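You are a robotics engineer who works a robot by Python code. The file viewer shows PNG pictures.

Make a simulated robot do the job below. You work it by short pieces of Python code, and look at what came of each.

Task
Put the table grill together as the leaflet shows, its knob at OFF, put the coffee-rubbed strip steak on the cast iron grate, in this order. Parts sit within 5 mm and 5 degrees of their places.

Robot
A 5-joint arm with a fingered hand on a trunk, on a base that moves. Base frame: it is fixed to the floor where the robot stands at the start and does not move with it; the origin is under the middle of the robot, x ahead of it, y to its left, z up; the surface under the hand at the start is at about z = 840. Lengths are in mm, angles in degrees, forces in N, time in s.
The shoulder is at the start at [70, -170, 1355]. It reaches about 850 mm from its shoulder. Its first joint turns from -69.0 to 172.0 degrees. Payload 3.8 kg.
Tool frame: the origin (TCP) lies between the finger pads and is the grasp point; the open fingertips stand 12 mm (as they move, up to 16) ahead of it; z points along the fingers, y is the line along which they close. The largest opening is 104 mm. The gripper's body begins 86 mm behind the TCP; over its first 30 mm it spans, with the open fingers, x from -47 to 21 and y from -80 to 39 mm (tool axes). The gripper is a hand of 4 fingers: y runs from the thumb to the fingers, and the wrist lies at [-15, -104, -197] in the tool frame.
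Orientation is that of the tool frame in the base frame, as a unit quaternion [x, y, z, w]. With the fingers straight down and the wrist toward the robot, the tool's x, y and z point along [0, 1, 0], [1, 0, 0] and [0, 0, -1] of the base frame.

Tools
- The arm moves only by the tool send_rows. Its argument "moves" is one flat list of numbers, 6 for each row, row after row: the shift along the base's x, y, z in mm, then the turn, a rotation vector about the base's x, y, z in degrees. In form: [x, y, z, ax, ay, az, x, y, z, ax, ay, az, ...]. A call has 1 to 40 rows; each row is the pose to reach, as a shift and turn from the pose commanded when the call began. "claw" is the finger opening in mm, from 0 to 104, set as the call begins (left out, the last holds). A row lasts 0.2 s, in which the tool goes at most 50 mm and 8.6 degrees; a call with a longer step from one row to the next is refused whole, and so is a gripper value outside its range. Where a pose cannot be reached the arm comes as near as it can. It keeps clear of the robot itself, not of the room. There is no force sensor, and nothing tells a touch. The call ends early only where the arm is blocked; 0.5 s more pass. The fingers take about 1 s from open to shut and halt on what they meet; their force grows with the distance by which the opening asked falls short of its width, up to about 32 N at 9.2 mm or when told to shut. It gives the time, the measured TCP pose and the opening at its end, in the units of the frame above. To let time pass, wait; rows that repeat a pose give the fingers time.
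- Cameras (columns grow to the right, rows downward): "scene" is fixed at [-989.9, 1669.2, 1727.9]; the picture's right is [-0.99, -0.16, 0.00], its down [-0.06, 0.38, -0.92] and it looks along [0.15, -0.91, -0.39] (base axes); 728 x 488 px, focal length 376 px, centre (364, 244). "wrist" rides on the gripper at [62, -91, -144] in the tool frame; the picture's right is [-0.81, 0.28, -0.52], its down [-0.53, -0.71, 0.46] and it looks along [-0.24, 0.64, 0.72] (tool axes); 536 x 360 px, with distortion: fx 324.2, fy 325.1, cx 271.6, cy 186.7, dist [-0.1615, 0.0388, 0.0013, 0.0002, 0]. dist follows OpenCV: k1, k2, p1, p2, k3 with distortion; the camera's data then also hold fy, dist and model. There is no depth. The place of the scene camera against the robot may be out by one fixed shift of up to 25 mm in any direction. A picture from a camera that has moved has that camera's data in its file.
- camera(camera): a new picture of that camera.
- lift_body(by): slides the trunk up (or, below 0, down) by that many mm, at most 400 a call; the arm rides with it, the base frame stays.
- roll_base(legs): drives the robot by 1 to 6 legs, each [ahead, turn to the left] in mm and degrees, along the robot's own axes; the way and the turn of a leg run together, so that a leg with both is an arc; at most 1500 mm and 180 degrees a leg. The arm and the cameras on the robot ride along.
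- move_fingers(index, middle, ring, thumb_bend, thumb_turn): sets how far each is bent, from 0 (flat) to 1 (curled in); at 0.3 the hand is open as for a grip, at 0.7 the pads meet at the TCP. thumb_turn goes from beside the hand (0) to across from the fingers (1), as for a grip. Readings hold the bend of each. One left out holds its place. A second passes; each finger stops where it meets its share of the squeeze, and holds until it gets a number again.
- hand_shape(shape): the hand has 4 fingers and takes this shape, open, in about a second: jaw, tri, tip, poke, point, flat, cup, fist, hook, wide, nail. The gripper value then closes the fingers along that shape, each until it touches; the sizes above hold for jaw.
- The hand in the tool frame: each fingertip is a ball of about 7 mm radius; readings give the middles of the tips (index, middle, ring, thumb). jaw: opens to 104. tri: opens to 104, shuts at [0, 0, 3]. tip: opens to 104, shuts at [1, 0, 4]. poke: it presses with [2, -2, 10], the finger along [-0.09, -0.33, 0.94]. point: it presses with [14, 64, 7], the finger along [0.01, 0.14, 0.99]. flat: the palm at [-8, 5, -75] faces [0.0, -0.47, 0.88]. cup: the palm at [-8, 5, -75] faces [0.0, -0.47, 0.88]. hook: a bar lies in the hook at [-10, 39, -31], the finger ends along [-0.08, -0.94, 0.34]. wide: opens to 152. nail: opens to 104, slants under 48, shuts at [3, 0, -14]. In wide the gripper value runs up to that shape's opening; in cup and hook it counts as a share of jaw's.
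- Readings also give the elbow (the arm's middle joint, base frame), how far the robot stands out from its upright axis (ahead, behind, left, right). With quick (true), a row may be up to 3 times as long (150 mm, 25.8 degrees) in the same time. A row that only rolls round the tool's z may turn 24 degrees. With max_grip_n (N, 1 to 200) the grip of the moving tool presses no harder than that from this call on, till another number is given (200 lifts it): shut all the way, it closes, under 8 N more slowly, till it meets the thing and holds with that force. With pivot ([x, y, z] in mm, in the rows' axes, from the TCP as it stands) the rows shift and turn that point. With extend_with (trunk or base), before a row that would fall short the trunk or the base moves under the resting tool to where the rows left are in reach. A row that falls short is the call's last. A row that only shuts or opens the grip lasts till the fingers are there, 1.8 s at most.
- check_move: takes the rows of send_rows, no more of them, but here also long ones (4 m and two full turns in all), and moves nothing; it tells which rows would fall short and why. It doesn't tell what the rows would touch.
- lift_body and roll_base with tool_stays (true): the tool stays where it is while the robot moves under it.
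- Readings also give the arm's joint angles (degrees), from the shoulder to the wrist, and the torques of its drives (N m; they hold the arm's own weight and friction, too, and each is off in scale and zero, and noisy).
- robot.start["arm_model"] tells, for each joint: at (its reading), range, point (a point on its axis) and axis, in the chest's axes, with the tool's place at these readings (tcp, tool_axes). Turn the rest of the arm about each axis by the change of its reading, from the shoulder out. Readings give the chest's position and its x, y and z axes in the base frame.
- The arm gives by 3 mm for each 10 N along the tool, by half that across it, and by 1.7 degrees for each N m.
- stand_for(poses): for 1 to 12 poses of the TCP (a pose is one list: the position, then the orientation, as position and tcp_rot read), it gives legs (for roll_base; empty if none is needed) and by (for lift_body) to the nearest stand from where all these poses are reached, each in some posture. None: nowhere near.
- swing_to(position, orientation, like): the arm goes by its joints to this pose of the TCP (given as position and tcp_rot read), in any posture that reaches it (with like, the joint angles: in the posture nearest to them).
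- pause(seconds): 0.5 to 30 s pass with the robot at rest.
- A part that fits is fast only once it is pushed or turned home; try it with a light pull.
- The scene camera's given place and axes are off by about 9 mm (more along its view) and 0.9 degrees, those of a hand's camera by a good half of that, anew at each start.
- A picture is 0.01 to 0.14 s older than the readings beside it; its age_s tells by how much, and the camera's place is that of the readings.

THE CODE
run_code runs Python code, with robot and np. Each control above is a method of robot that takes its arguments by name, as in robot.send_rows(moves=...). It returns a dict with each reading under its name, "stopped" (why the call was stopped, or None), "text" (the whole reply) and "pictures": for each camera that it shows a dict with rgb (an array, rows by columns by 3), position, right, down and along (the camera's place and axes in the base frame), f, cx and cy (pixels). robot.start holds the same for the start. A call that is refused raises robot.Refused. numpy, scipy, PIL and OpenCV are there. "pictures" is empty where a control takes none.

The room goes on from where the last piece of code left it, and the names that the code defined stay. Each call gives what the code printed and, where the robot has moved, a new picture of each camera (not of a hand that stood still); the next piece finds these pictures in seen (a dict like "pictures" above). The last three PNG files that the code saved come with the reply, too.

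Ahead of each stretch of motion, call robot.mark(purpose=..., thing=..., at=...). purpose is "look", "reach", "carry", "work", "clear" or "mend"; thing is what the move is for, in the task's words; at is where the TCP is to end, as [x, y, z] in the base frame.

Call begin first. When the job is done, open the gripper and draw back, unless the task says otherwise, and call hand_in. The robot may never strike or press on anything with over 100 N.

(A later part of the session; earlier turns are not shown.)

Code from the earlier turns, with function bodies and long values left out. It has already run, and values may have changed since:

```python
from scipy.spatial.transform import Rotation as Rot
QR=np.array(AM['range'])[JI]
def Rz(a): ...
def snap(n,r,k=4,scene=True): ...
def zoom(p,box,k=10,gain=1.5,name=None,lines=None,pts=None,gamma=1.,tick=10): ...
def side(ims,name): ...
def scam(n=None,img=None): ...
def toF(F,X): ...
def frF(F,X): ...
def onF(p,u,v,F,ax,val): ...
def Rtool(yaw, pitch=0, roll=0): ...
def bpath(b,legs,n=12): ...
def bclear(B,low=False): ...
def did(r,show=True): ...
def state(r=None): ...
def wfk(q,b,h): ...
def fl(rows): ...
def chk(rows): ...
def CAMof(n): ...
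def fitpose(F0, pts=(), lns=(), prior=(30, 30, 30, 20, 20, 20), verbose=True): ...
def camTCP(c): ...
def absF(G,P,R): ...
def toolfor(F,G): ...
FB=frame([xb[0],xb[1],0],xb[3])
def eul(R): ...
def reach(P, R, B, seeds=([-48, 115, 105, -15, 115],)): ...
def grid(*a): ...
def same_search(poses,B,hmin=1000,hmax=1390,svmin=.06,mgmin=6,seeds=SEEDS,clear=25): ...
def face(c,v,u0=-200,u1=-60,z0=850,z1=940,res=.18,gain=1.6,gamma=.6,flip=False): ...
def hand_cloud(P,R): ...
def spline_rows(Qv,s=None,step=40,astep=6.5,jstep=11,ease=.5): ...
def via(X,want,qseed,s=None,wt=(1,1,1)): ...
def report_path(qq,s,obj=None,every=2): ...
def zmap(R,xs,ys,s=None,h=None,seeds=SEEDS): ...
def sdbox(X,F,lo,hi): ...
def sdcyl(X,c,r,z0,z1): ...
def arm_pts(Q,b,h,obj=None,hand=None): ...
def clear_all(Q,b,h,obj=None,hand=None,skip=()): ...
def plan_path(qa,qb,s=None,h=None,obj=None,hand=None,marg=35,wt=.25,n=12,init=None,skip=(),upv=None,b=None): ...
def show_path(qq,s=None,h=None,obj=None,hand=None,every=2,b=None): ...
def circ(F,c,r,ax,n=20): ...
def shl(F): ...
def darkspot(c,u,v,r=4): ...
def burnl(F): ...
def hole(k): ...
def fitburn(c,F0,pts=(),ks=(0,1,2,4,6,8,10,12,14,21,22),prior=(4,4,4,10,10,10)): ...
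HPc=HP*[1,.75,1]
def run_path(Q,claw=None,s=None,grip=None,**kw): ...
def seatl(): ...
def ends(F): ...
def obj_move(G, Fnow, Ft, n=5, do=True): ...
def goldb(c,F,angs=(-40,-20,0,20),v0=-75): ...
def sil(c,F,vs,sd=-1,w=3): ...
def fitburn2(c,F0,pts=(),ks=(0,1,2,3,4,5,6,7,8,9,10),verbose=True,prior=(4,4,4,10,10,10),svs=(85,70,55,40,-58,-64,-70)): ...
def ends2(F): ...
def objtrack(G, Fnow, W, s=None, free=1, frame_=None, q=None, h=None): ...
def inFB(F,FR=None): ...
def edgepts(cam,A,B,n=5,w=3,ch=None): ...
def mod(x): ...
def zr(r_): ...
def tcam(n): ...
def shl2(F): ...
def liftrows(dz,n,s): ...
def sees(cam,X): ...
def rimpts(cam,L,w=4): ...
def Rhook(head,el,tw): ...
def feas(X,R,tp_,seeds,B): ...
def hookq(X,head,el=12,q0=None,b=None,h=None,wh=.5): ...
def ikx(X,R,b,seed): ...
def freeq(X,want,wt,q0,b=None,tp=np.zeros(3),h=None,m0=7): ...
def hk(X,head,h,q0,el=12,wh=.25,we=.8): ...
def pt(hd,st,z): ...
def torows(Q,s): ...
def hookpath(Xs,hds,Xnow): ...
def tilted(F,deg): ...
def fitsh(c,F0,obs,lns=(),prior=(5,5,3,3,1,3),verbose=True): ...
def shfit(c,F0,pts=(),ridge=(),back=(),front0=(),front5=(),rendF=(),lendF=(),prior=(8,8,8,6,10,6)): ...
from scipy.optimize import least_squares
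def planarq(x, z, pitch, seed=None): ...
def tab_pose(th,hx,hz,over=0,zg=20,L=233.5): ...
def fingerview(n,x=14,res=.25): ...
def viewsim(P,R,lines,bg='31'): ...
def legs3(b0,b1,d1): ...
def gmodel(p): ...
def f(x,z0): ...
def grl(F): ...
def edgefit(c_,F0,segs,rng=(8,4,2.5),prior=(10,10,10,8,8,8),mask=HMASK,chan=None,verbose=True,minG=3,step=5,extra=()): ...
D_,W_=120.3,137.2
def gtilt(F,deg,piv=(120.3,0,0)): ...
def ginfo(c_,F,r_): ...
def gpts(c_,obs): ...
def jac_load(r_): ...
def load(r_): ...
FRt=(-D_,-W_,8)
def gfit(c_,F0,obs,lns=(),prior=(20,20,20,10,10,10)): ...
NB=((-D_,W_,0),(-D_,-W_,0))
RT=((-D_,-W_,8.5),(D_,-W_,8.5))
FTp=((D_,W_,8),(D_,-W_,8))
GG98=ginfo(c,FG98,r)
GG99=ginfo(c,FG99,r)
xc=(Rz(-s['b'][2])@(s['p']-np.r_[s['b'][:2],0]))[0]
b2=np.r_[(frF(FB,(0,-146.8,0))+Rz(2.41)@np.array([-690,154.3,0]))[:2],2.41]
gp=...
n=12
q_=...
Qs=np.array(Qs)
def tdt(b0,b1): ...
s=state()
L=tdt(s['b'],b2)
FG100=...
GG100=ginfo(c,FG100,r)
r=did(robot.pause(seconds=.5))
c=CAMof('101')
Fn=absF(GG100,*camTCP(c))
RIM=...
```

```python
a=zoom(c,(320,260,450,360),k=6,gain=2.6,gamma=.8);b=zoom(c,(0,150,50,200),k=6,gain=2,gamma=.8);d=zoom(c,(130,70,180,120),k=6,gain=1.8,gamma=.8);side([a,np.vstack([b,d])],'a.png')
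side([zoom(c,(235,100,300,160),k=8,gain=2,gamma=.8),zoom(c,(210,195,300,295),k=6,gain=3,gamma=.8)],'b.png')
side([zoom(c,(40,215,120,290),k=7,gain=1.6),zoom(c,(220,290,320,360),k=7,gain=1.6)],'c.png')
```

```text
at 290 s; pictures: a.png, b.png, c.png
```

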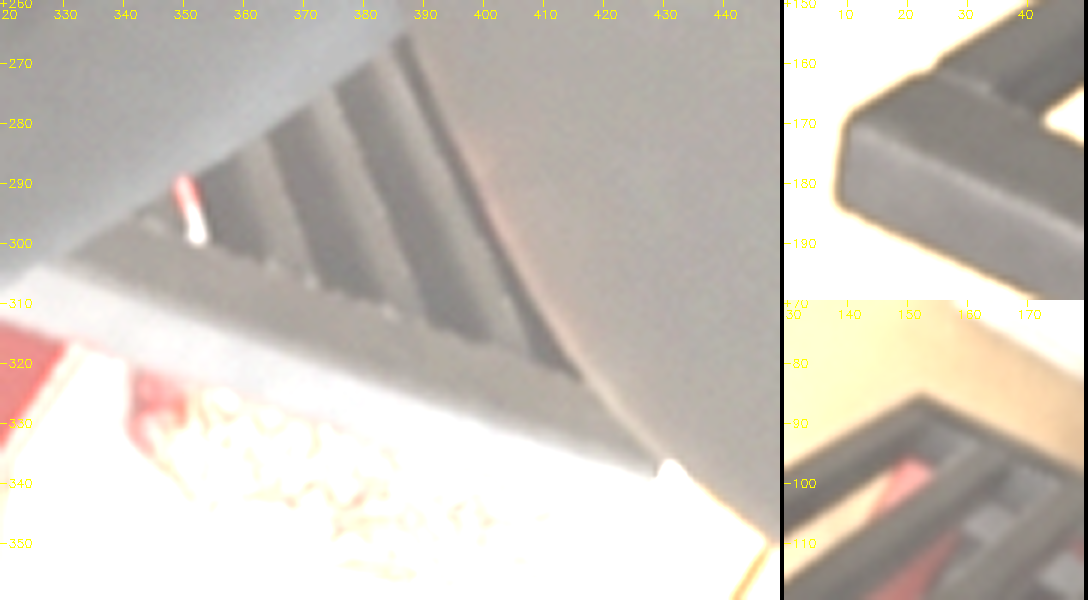

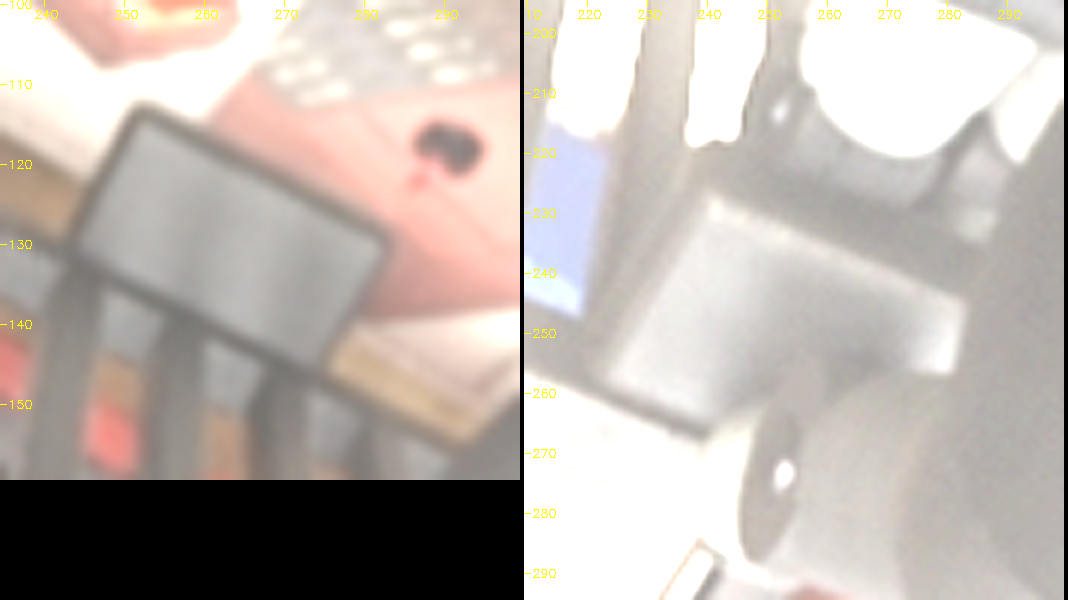

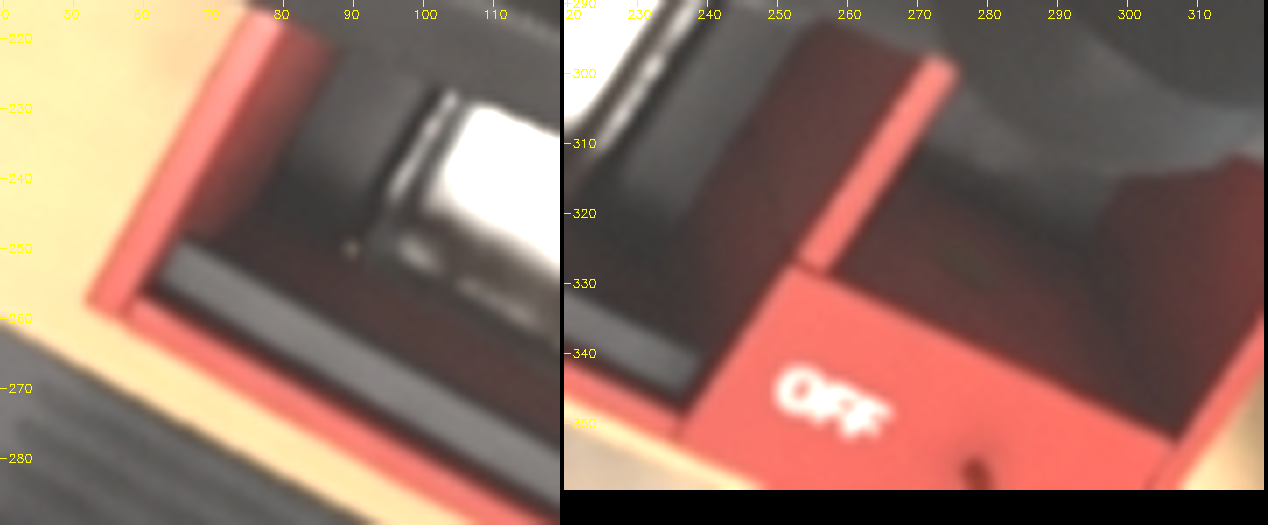

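```python
FG101=gfit(c,Fn,[('FLt',10,168.5),('FLb',7.7,183.7),('BLt',152.5,84.8),('fOL',251.3,111.3),('fOR',284,128.8),('nTL',239.3,228.5),('nBL',222,258.5),(FRt,430,339.5)],[NB+(320,313.2),NB+(340,319.7),NB+(40,199),FTp+(292,155),((-D_,W_,8),(-D_,-W_,8),335,306)])
GG101=ginfo(c,FG101,r);print(inFB(FG101),toF(FB,frF(FG101,[(D_,W_,0),(D_,-W_,0)])))
for nme,p_,z in[('FL out',(51.5,258),939.5),('FL in',(59.5,256.3),939.5),('left in',(80,217),939.5),('FR in',(237,349.5),939.5),('div in',(271.5,297),939.5),('div out',(276,299.5),939.5),('deck back L',(252,327),939.5),('deck back R',(307.5,353),939.5),('ledge L',(66.5,248.7),930),('ledge R',(238.5,340.7),930),('OFF',(258,347),939.5),('stem',(278.3,356.5),945)]: print(nme,onF(c,*p_,FB,2,z))
zoom(c,(0,0,536,360),k=2,gain=2,gamma=.8,name='a.png',lines=grl(FG101),tick=50);
```

```text
pose [ 463.41    3.9  1089.31] ypr [9.7, -66.8, -0.3] res [-0.19  2.15  0.3  -0.74 -0.01 -0.9   0.22  1.19 -1.44 -0.    0.72 -0.94 -1.94  1.97  0.41  0.68  1.26  0.59  1.12  0.54 -0.82] sd [0.27 0.25 0.43 0.16 0.14 0.14]
yaw,roll,tilt [ 9.95 -0.1  66.84] rel ypr [-6.37 26.41  7.79] tips [[-104.8, 12.3, 19.4], [-103.6, -8.3, 18.5], [-123.4, 3.3, 11.8]] far corners [[486.3, 147.0, 978.5], [533.7, -123.3, 979.0]]
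[ -36.98 -144.7  1089.31    7.54   -0.1    66.84] [[  -8.05   -2.68  978.46]
 [  27.96 -274.7   978.96]]
FL out [-258.74    1.16  939.5 ]
FL in [-251.    -6.8  939.5]
left in [-190.56   -4.56  939.5 ]
FR in [-251.26 -286.74  939.5 ]
div in [-155.95 -285.84  939.5 ]
div out [-156.06 -294.03  939.5 ]
deck back L [-209.53 -286.5   939.5 ]
deck back R [-208.69 -390.98  939.5 ]
ledge L [-241.36   -8.12  930.  ]
ledge R [-242.17 -285.06  930.  ]
OFF [-233.59 -312.97  939.5 ]
stem [-231.27 -347.61  945.  ]
at 290 s; pictures: a.png
```

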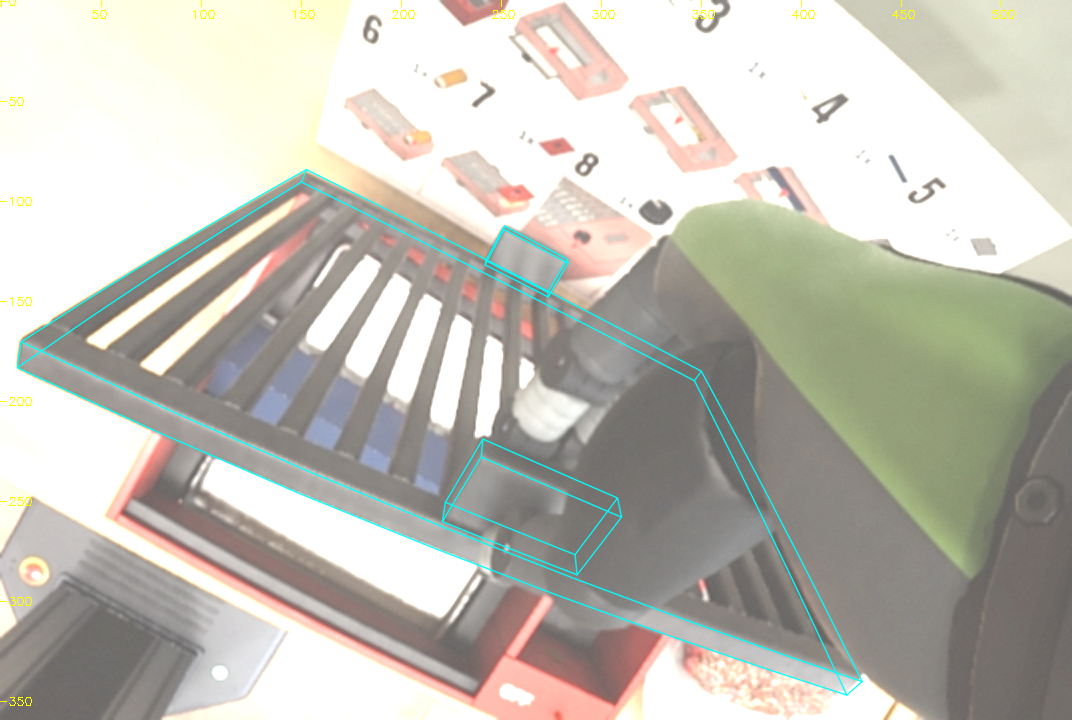

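```python
def gtarget(th,edge_u,edge_z,v=-146.9,yaw=0):
    # body-frame row for objtrack, from the place of the far bottom edge
    t=np.radians(th);return np.array([edge_u-D_*np.cos(t),v,edge_z+D_*np.sin(t),yaw,0,th])
s=state();a0=inFB(FG101);W1=gtarget(65.5,10,931.5)
n=7;T=np.arange(1,n+1)/n;T=T-.7*np.sin(2*np.pi*T)/(2*np.pi);W=[]
for t in T:
    w=a0+(W1-a0)*t;ty=min(1,t*1.7);w[3]=a0[3]*(1-ty);w[1]=a0[1]+(W1[1]-a0[1])*ty;W.append(w)
Qs,Fs=objtrack(None,FG101,np.array(W),s,free=0)
for q_,F in zip(Qs,Fs): print(q_,inFB(F),toF(FB,frF(F,[(D_,W_,0),(D_,-W_,0)])).round(1).tolist())
rows=torows(Qs,s);chk(rows)
r=did(robot.send_rows(moves=fl(rows)));zr(r);load(r)
snap('102',r);c=CAMof('102');Fn=absF(GG101,*camTCP(c));print(inFB(Fn))
zoom(c,(0,0,536,360),k=2,gain=2,gamma=.8,name='a.png',lines=grl(Fn)+RIM,tick=50);zoom(scam('102'),(105,185,185,265),k=12,gain=1.7,name='b.png');
```

```text
[  66.54    0.12   38.54 -107.9     0.1 ] [ -37.14 -144.91 1086.62    6.82   -0.16   66.76] [[-6.3, -3.3, 975.7], [26.3, -275.8, 976.5]]
[  65.58    0.17   39.44 -107.66    1.61] [ -37.49 -145.36 1080.75    5.27   -0.28   66.6 ] [[-2.5, -4.9, 969.7], [22.7, -278.1, 971.0]]
[  64.04    0.24   40.76 -107.15    4.15] [ -38.08 -146.12 1070.93    2.67   -0.45   66.33] [[3.8, -7.7, 959.7], [16.6, -281.8, 961.8]]
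[  62.37    0.32   41.98 -106.38    6.75] [ -38.78 -146.9  1059.35    0.     -0.6    66.01] [[10.1, -10.9, 948.0], [10.1, -285.3, 950.9]]
[  61.23    0.31   42.39 -105.38    6.76] [ -39.37 -146.9  1049.53    0.     -0.61   65.74] [[10.1, -10.9, 938.4], [10.1, -285.3, 941.3]]
[  60.58    0.31   42.58 -104.76    6.76] [ -39.73 -146.9  1043.66    0.     -0.62   65.57] [[10.0, -10.9, 932.7], [10.0, -285.3, 935.6]]
[  60.28    0.31   42.66 -104.46    6.76] [ -39.89 -146.9  1040.97    0.     -0.62   65.5 ] [[10.0, -10.9, 930.0], [10.0, -285.3, 933.0]]
every row is in reach
None t 291.4 P [433.8, 3.7, 1151.6] w 0.4 q [60.4, 0.2, 42.6, -104.5, 7.1] base [-194.9, 138.2, 2.0] h 1480.5 ypr [-5.5, -38.8, -0.5]
q [  60.4    0.2   42.6 -104.5    7.1] h 1480.5 z 1151.6 fk z-h -326.4 torq [26.75  0.54 10.16 -0.09 -0.02] tips [[10.6, 5.3, 4.8], [-9.6, 7.2, 4.7], [-25.7, -3.7, -66.1], [0.1, -14.5, 2.7]] 0.4
extra torque [ 7.51 -0.08  4.23 -0.05] levers [ 0.55 -0.01  0.24 -0.04]
[ -40.5  -146.07 1041.3    -0.12   -0.73   65.65]
at 291 s; pictures: scene, wrist, a.png, b.png
```

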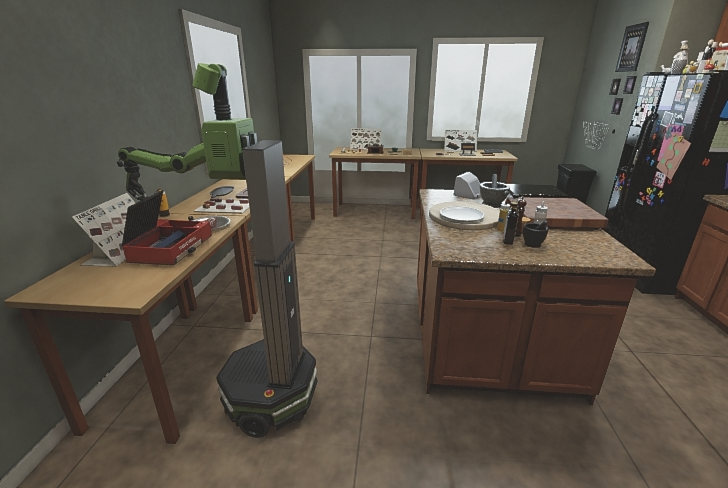

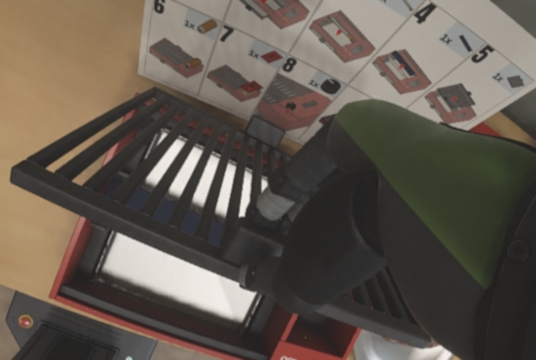

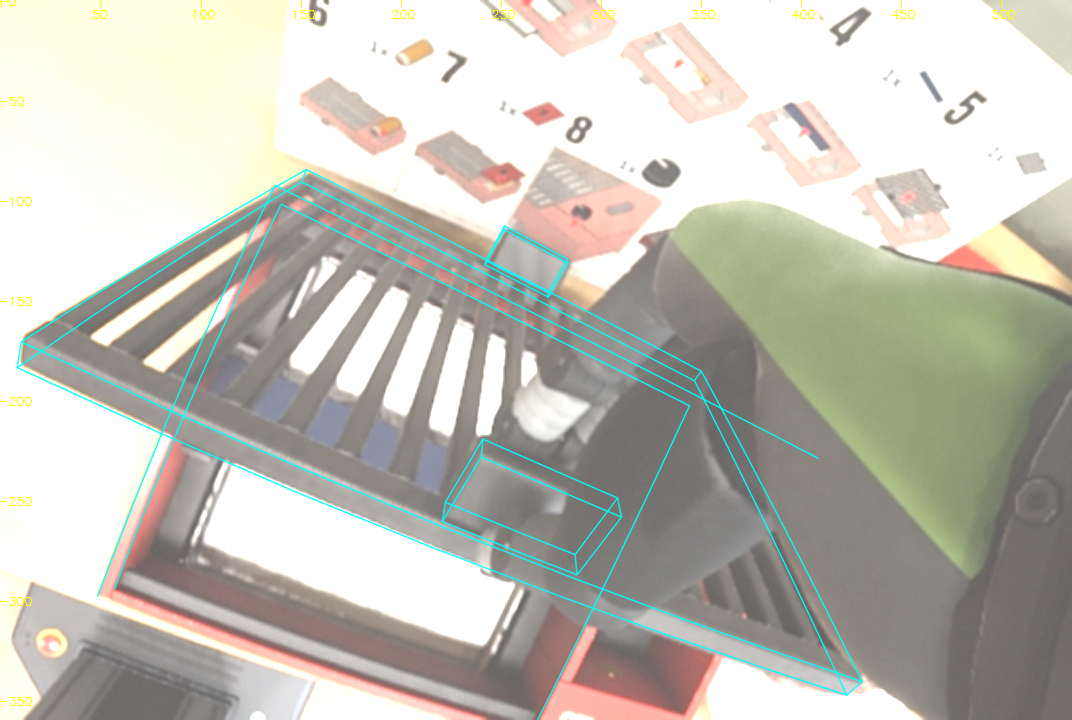

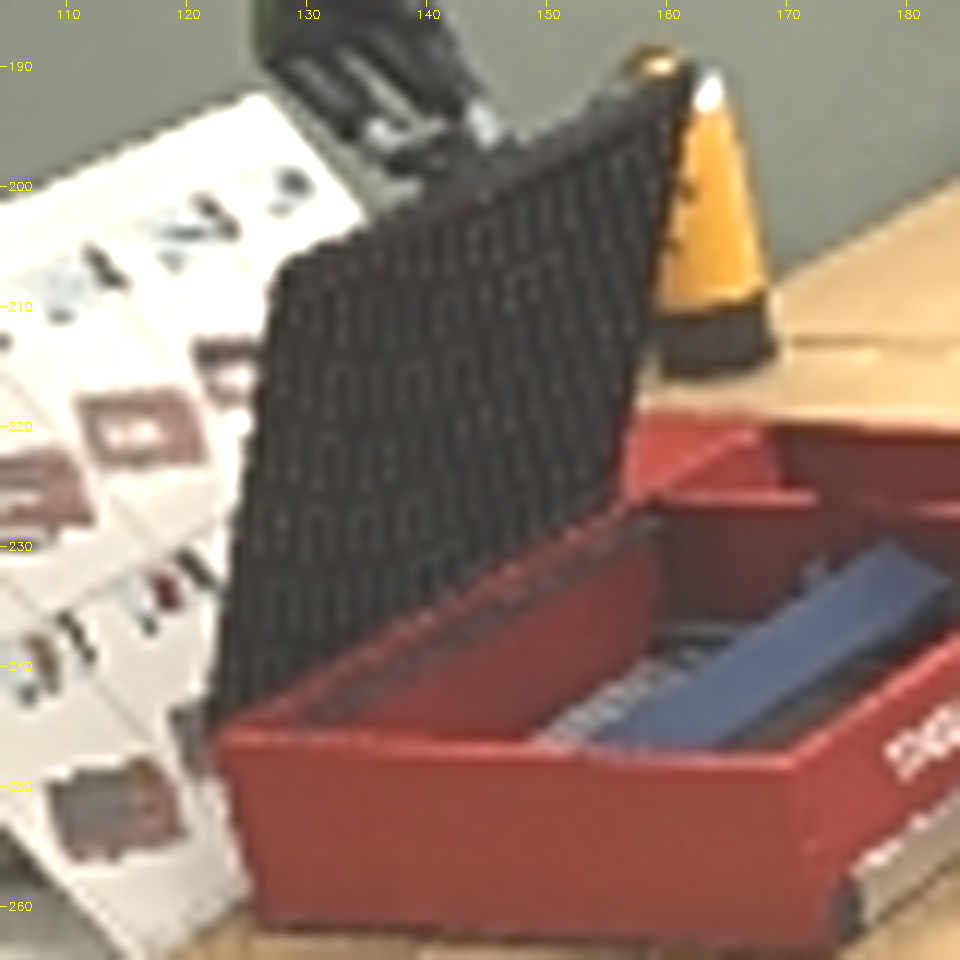

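```python
from scipy.spatial.transform import Slerp
def Fbody(w): return (frF(FB,w[:3]),FB[1]@Rot.from_euler('ZXY',w[3:6],degrees=True).as_matrix())
def onrim(th,o,v=-146.9): t=np.radians(th);return gtarget(th,o*np.cos(t),939.5-o*np.sin(t),v)
def regrip(G,Rrel,piv=np.array([0,-4.,4])):
    # same grip point, other lean of the hand against the thing
    X=G[1].T@(piv-G[0]);Rn=Rrel.T;return (piv-Rn@X,Rn)
def q_for(P,R,s,q,wr=3):
    def f(q):
        p,m=wfk(q,s['b'],s['h']);return np.r_[p+s['dP']-P,np.degrees(Rot.from_matrix(s['dR']@m@R.T).as_rotvec())*wr*.3]
    return least_squares(f,np.clip(q,QR[:,0]+.6,QR[:,1]-.6),bounds=(QR[:,0]+.5,QR[:,1]-.5)).x
s=state();Pc,Rc=camTCP(c);off=s['P']-Pc;offR=s['R']@Rc.T;print(off,np.degrees(Rot.from_matrix(offR).as_rotvec()))
sl=Slerp([0,1],Rot.from_matrix([GG101[1].T,Rtool(0,27.5,0)]))
Qs=[];q_=s['q'];ths=[65.5,64.5,62.5,59.5,56,52,48,44,40.5,37.5,35.5,35]
for th in ths:
    tt=np.clip((60-th)/22,0,1);G=regrip(GG101,sl(tt).as_matrix());w=onrim(th,9,-147.5)
    if th>65: w[0]+=2
    P,R=toolfor(Fbody(w),G);q_=q_for(P+off,offR@R,s,q_);Qs.append(q_);p,m=wfk(q_,s['b'],s['h']);print(th,q_,p+s['dP']-P-off,eul(m))
rows=torows(Qs,s);chk(rows)
r=did(robot.send_rows(moves=fl(rows)));zr(r);load(r)
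snap('103',r);c=CAMof('103');Fn=absF(G,*camTCP(c));print(inFB(Fn))
zoom(c,(0,0,536,360),k=2,gain=2,gamma=.8,name='a.png',lines=grl(Fn)+RIM,tick=50);zoom(scam('103'),(105,185,185,265),k=12,gain=1.7,name='b.png');
```

```text
[ 1.25 -0.56  0.08] [0.09 0.   0.06]
65.5 [  59.05    0.44   45.34 -105.76    6.73] [0.   0.03 0.  ] [ -5.43 -38.33  -0.49]
64.5 [  56.4     0.45   50.71 -107.47    6.73] [0.   0.03 0.  ] [ -5.35 -37.34  -0.37]
62.5 [  52.72    0.46   57.91 -109.      6.75] [-0.    0.04  0.  ] [ -5.2  -35.35  -0.1 ]
59.5 [  47.9     0.46   66.94 -110.18    6.62] [-0.    0.05  0.  ] [ -4.82 -32.35   0.27]
56 [  42.84    0.41   75.76 -110.35    5.51] [-0.    0.06 -0.  ] [ -3.49 -28.76   0.56]
52 [  37.46    0.35   84.31 -109.39    4.24] [-0.    0.06 -0.  ] [ -2.09 -24.64   0.7 ]
48 [  32.27    0.27   91.61 -107.39    2.96] [-0.    0.06 -0.  ] [ -0.79 -20.52   0.65]
44 [  27.17    0.2    97.85 -104.4     1.67] [-0.    0.05 -0.  ] [  0.44 -16.39   0.43]
40.5 [  22.71    0.12  102.51 -100.98    0.52] [-0.    0.04 -0.  ] [  1.47 -12.77   0.1 ]
37.5 [ 18.88   0.07 105.92 -97.48  -0.31] [-0.    0.03 -0.  ] [ 2.19 -9.69 -0.21]
35.5 [ 16.33   0.07 107.87 -94.89  -0.29] [-0.    0.04 -0.  ] [ 2.17 -7.69 -0.22]
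35 [ 15.7    0.08 108.32 -94.21  -0.28] [-0.    0.04 -0.  ] [ 2.17 -7.19 -0.22]
every row is in reach
None t 294.3 P [331.0, -3.4, 1084.8] w 0.0 q [15.5, 0.3, 108.4, -94.0, -0.3] base [-194.9, 138.2, 2.0] h 1480.8 ypr [2.2, -7.2, -0.4]
q [ 15.5   0.3 108.4 -94.   -0.3] h 1480.8 z 1084.8 fk z-h -394.4 torq [14.69  0.51 11.01  1.03 -0.16] tips [[10.1, 9.6, 6.1], [-9.1, 9.1, 5.8], [-25.7, -3.7, -66.1], [-0.3, -10.7, 1.6]] 0.0
extra torque [ 4.35 -0.12  5.12  0.54] levers [ 0.45 -0.01  0.33  0.08]
[ -89.91 -150.97 1004.17   -0.31   -0.54   34.68]
at 294 s; pictures: scene, wrist, a.png, b.png
```

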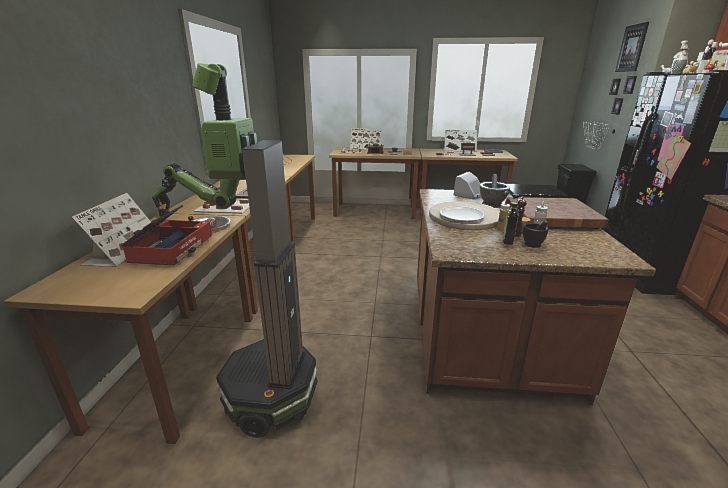

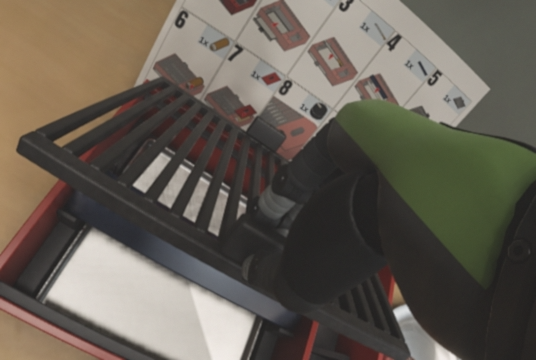

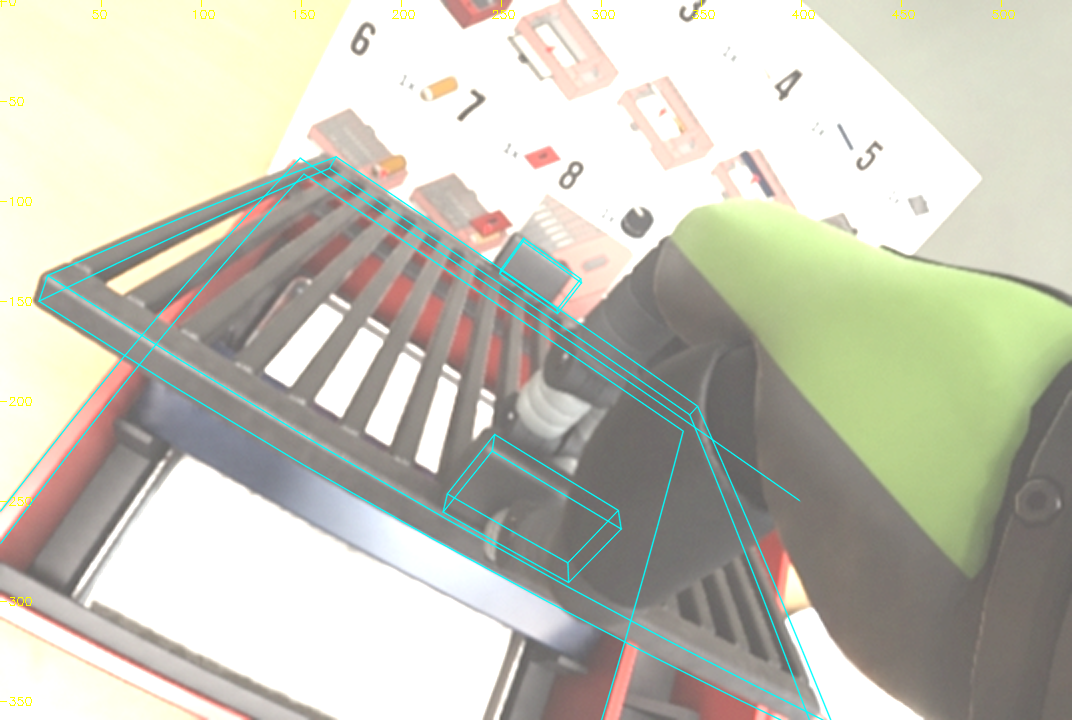

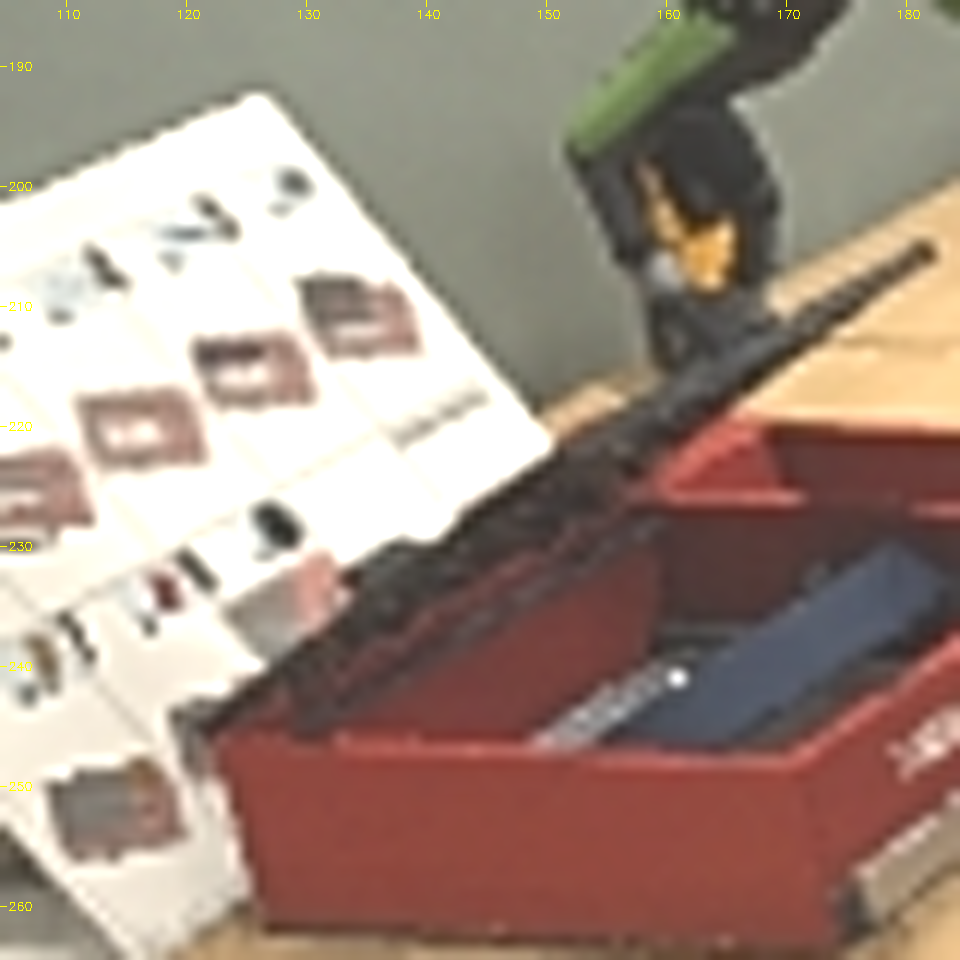

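```python
a=zoom(c,(290,260,430,360),k=6,gain=2.6,gamma=.8);b=zoom(c,(5,120,55,170),k=6,gain=2,gamma=.8);d=zoom(c,(130,65,180,115),k=6,gain=1.8,gamma=.8);side([a,np.vstack([b,d])],'a.png')
side([zoom(c,(235,100,300,160),k=8,gain=2,gamma=.8),zoom(c,(210,195,300,295),k=6,gain=3.4,gamma=.8)],'b.png')
side([zoom(c,(0,170,130,360),k=4,gain=1.7)],'c.png')
```

```text
at 294 s; pictures: a.png, b.png, c.png
```

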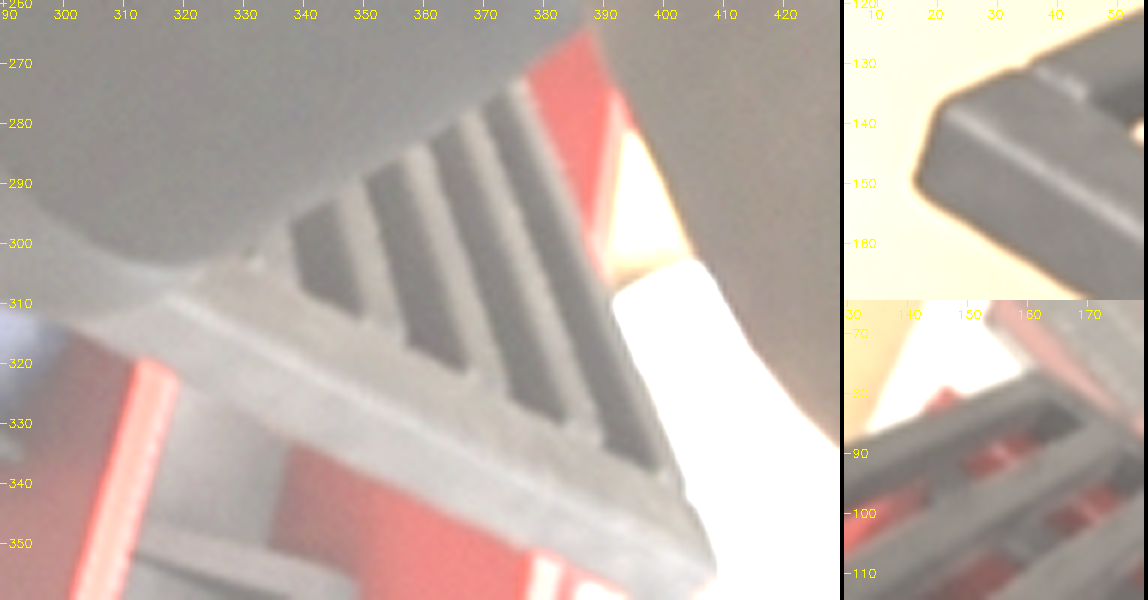

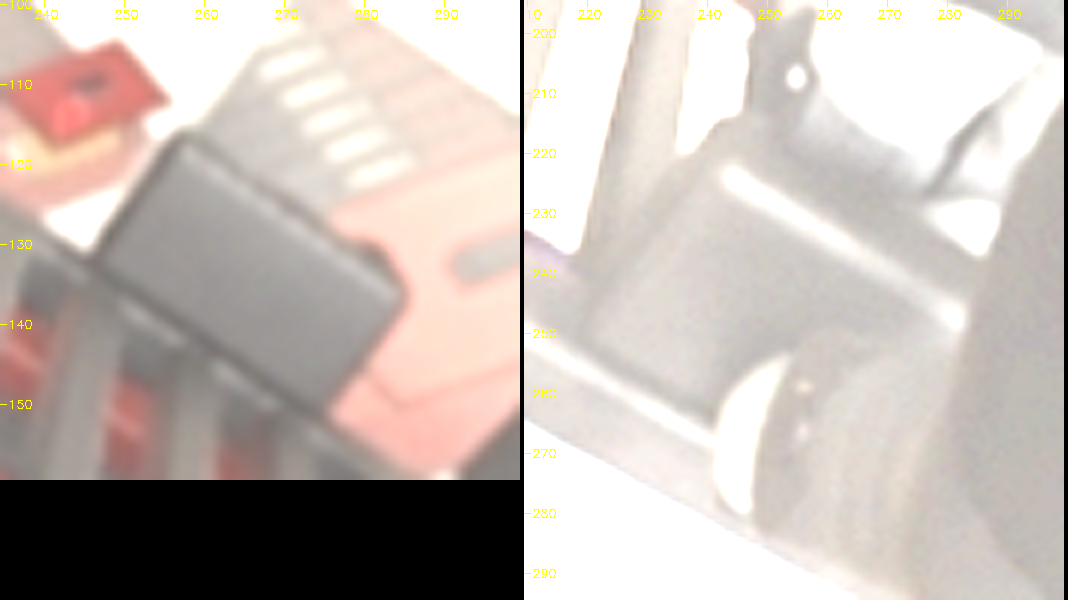

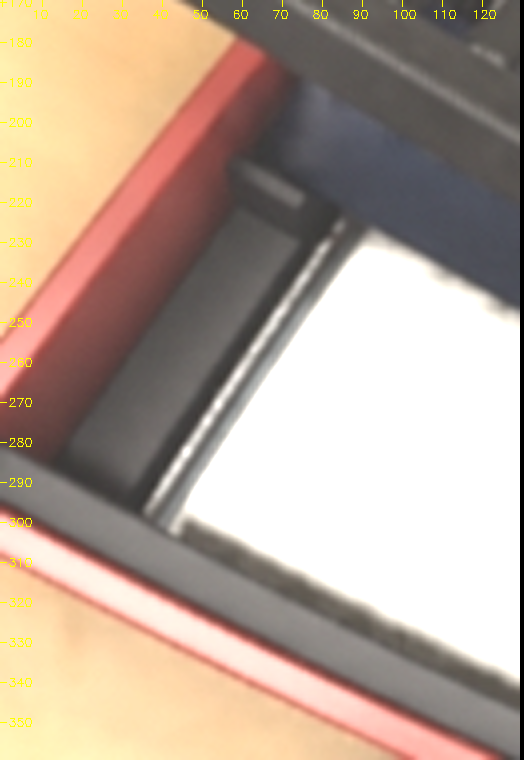

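```python
ZR=939.5
BL_={'Lo':((-260,0,ZR),(0,0,ZR)),'Li':((-252,-7.8,ZR),(-8,-7.8,ZR)),'Fo':((-260,0,ZR),(-260,-398,ZR)),'Fi':((-252,0,ZR),(-252,-286,ZR)),'Bo':((0,0,ZR),(0,-398,ZR)),'Bi':((-8,0,ZR),(-8,-398,ZR)),'Di':((-252,-286,ZR),(-8,-286,ZR)),'Do':((-252,-294,ZR),(-8,-294,ZR)),'Ri':((-252,-390,ZR),(-8,-390,ZR)),'Ro':((-260,-398,ZR),(0,-398,ZR))}
def bfit(c_,pts=(),lns=(),prior=(4,4,3,.4,.4,.6)):
    # pose of the body as this picture sees it (turning about the bay's middle)
    mid=np.array([-130,-200,ZR]);F0=(frF(FB,mid),FB[1])
    F=fitpose(F0,[(c_,np.array(X)-mid,u,v,.7) for X,u,v in pts],[(c_,np.array(BL_[k][0])-mid,np.array(BL_[k][1])-mid,u,v,.7) for k,u,v in lns],prior=prior)
    print('body offset',toF(FB,F[0])-mid);return (frF(F,-mid),F[1])
FBc=bfit(c,[((0,0,ZR),146.5,78.6)],[('Lo',59,180),('Lo',0,254),('Li',66,183),('Li',0,268.5),('Fo',0,308),('Fo',103,359),('Fi',0,297),('Fi',122,359),('Di',312,319.5),('Di',301.5,359),('Do',319,322.5),('Do',309,359)])
FG103=gfit(c,Fn,[('FLt',20.3,136.3),('FLb',15.6,151),('BLt',161.5,75.5),('fOL',257,114.7),('fOR',286,136),('nTL',242,222.5),('nBL',220,251),(FRt,409.5,356)],[NB+(312,319),NB+(378,351),NB+(45,169.5),NB+(248,285),RT+(377,273),RT+(402,337)])
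GG103=ginfo(c,FG103,r);print(inFB(FG103,FBc),toF(FBc,frF(FG103,[(D_,W_,0),(D_,-W_,0)])))
print(toF(FG103,frF(FBc,[(0,-10,ZR),(0,-280,ZR)])))
```

```text
pose [372.22 -54.36 941.53] ypr [2.8, -0.2, -0.4] res [ 0.65 -0.25  1.02  0.44 -0.74 -1.03 -1.2  -1.74  0.87  1.42 -0.91  0.05  0.86  0.91] sd [0.68 0.45 0.64 0.36 0.36 0.21]
body offset [-0.53  0.92  2.03]
pose [ 412.29   -0.71 1001.78] ypr [3.1, -34.5, 0.3] res [-0.21  1.19  0.34 -1.22  1.42 -0.77 -0.52  0.85 -1.1  -0.6   0.07  0.52 -2.58  2.52  0.7  -0.1   0.83  0.37  1.29 -0.22  1.03 -1.15] sd [0.31 0.25 0.42 0.14 0.16 0.14]
yaw,roll,tilt [ 2.97  0.22 34.52] rel ypr [-1.08 27.33 -0.15] tips [[-102.9, 10.7, 21.0], [-103.8, -8.5, 21.0], [-123.2, 0.7, 15.7]] far corners [[504.1, 141.7, 934.1], [518.4, -132.3, 933.1]]
[ -87.57 -148.86 1000.31    0.13    0.65   34.28] [[  11.51  -10.66  934.12]
 [  12.15 -285.05  931.01]]
[[ 107.77  137.95   -2.04]
 [ 105.52 -132.03    0.13]]
at 294 s; pictures: none, as the robot has not moved
```

```python
s=state();Pc,Rc=camTCP(c);off=s['P']-Pc;offR=s['R']@Rc.T
def Fb2(w,FR): return (frF(FR,w[:3]),FR[1]@Rot.from_euler('ZXY',w[3:6],degrees=True).as_matrix())
FBz=(FBc[0]*[1,1,0]+[0,0,1.],Rz(2.6));print(toF(FBz,FG103[0]))
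Qs=[];q_=s['q'];ths=[33.8,32,29,25.5,22,18.5,15,11.5,8.5,6,4.5,4]
for th in ths:
    o=np.interp(th,[4,10,30,34.3],[-1,1,10,13]);t=np.radians(th);v=np.interp(th,[10,34],[-147,-148.5])
    w=gtarget(th,o*np.cos(t),939.5-max(o,0)*np.sin(t),v,yaw=0.1)
    P,R=toolfor(Fb2(w,FBz),GG103);q_=q_for(P+off,offR@R,s,q_);Qs.append(q_);p,m=wfk(q_,s['b'],s['h']);print(th,q_,p+s['dP']-P-off,eul(m),eul(R))
rows=torows(Qs,s);chk(rows)
r=did(robot.send_rows(moves=fl(rows)));zr(r);load(r)
snap('104',r);c=CAMof('104');Fn=absF(GG103,*camTCP(c));print(inFB(Fn))
zoom(c,(0,0,536,360),k=2,gain=2,gamma=.8,name='a.png',lines=grl(Fn),tick=50);zoom(scam('104'),(115,205,215,265),k=12,gain=1.7,name='b.png');
```

```text
[ -82.78 -141.59 1000.78]
33.8 [ 13.68   1.06 110.28 -93.34   0.04] [-0.    0.04 -0.  ] [ 1.57 -6.38 -1.02] [ 1.73 -6.46 -0.75]
32 [ 11.28   1.08 111.95 -90.82   0.14] [-0.    0.04 -0.  ] [ 1.56 -4.58 -1.  ] [ 1.74 -4.66 -0.72]
29 [  7.3    1.13 114.22 -86.1    0.31] [-0.    0.04 -0.  ] [ 1.55 -1.58 -0.95] [ 1.74 -1.66 -0.67]
25.5 [  2.75   1.18 115.98 -79.81   0.51] [-0.    0.04 -0.  ] [ 1.55  1.92 -0.87] [ 1.74  1.84 -0.61]
22 [ -1.66   1.24 116.91 -72.83   0.71] [-0.    0.03 -0.  ] [ 1.55  5.42 -0.77] [ 1.74  5.34 -0.55]
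18.5 [ -5.83   1.3  116.98 -65.24   0.91] [-0.    0.03 -0.  ] [ 1.57  8.92 -0.65] [ 1.73  8.84 -0.5 ]
15 [ -9.64   1.35 116.2  -57.15   1.1 ] [-0.    0.02 -0.  ] [ 1.59 12.42 -0.52] [ 1.72 12.34 -0.43]
11.5 [-12.97   1.39 114.56 -48.68   1.26] [-0.    0.01 -0.  ] [ 1.63 15.92 -0.38] [ 1.7  15.84 -0.37]
8.5 [-15.34   1.43 112.46 -41.21   1.39] [-0.  0. -0.] [ 1.65 18.91 -0.26] [ 1.68 18.84 -0.32]
6 [-16.93   1.46 110.22 -34.88   1.48] [-0.  0. -0.] [ 1.68 21.41 -0.16] [ 1.67 21.34 -0.27]
4.5 [-17.72   1.47 108.68 -31.05   1.52] [ 0. -0.  0.] [ 1.69 22.91 -0.1 ] [ 1.66 22.83 -0.24]
4 [-17.96   1.47 108.14 -29.77   1.53] [ 0. -0.  0.] [ 1.7  23.41 -0.09] [ 1.65 23.33 -0.23]
every row is in reach
None t 297.2 P [259.8, -11.0, 978.4] w 0.0 q [-17.8, 1.5, 108.2, -30.4, 1.4] base [-194.9, 138.2, 2.0] h 1480.9 ypr [1.9, 22.8, -0.2]
q [-17.8   1.5 108.2 -30.4   1.4] h 1480.9 z 978.4 fk z-h -500.7 torq [ 7.13  0.56 12.49  3.3   0.21] tips [[8.5, 7.1, 5.2], [-8.1, 7.8, 4.6], [-25.7, -3.7, -66.1], [-0.9, -13.0, 2.3]] 0.0
extra torque [ 4.8  -0.36  5.59  2.42] levers [ 0.38 -0.01  0.46  0.17]
[-128.52 -151.54  947.15    0.4    -0.02    4.45]
at 297 s; pictures: scene, wrist, a.png, b.png
```

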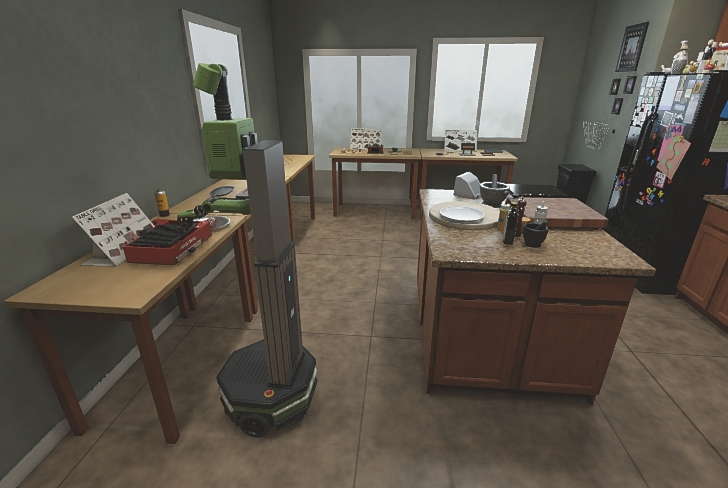

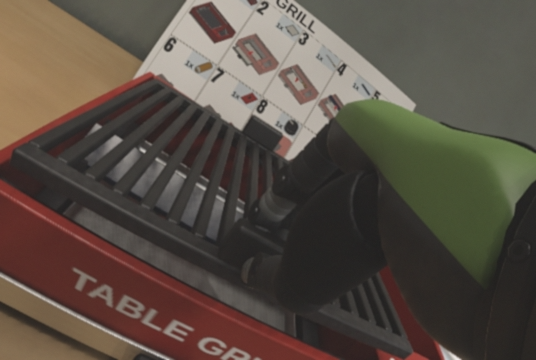

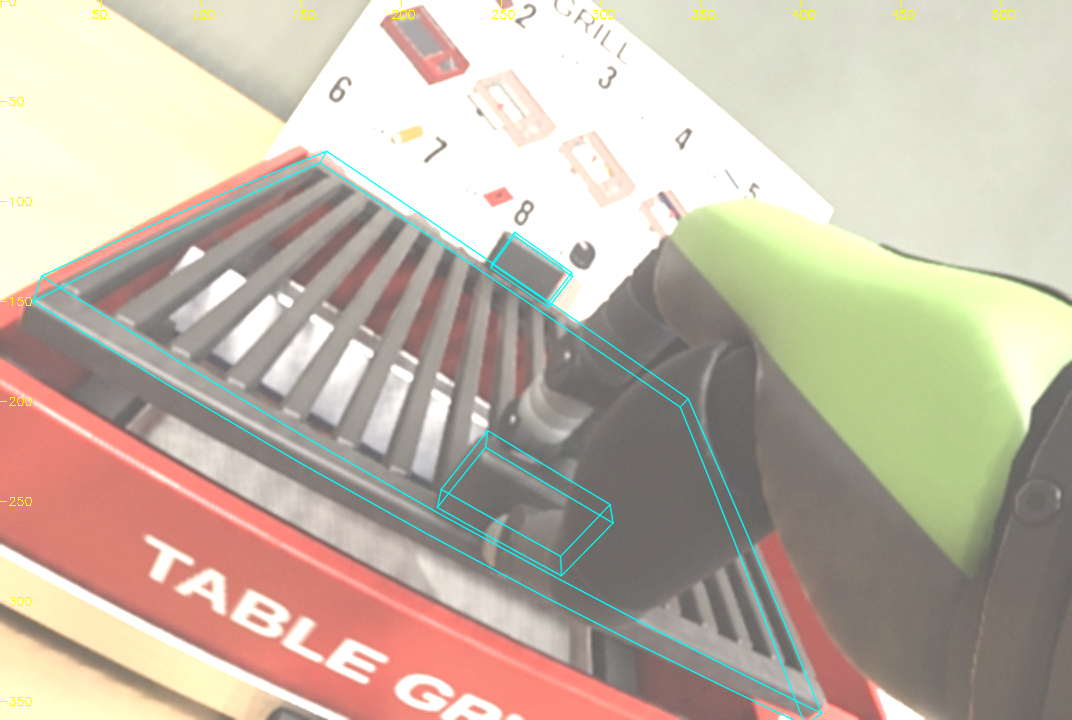

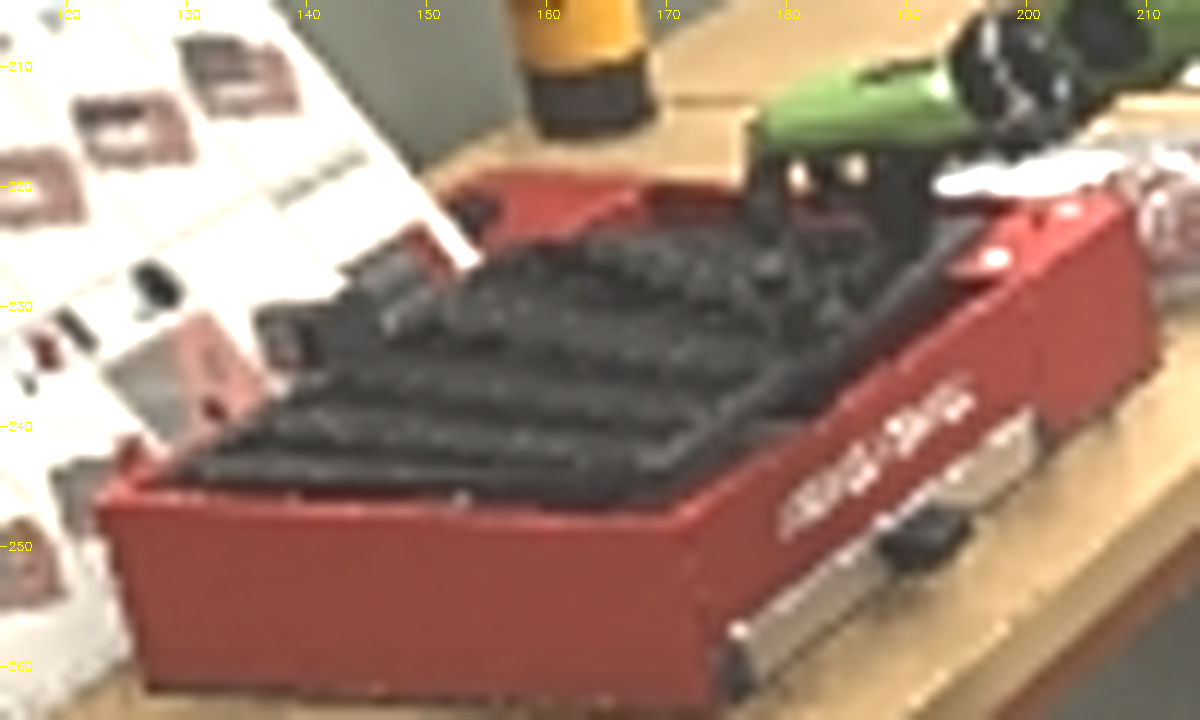

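```python
a=zoom(c,(310,255,450,360),k=6,gain=2.8,gamma=.8);b=zoom(c,(0,130,60,190),k=5,gain=2.4,gamma=.8);d=zoom(c,(130,65,190,125),k=5,gain=2,gamma=.8);side([a,np.vstack([b,d])],'a.png')
side([zoom(c,(230,100,300,165),k=8,gain=1.8,gamma=.8),zoom(c,(210,195,300,295),k=6,gain=3.2,gamma=.8)],'b.png')
side([zoom(c,(0,60,200,280),k=4,gain=2.2,tick=20)],'c.png')
```

```text
at 297 s; pictures: a.png, b.png, c.png
```

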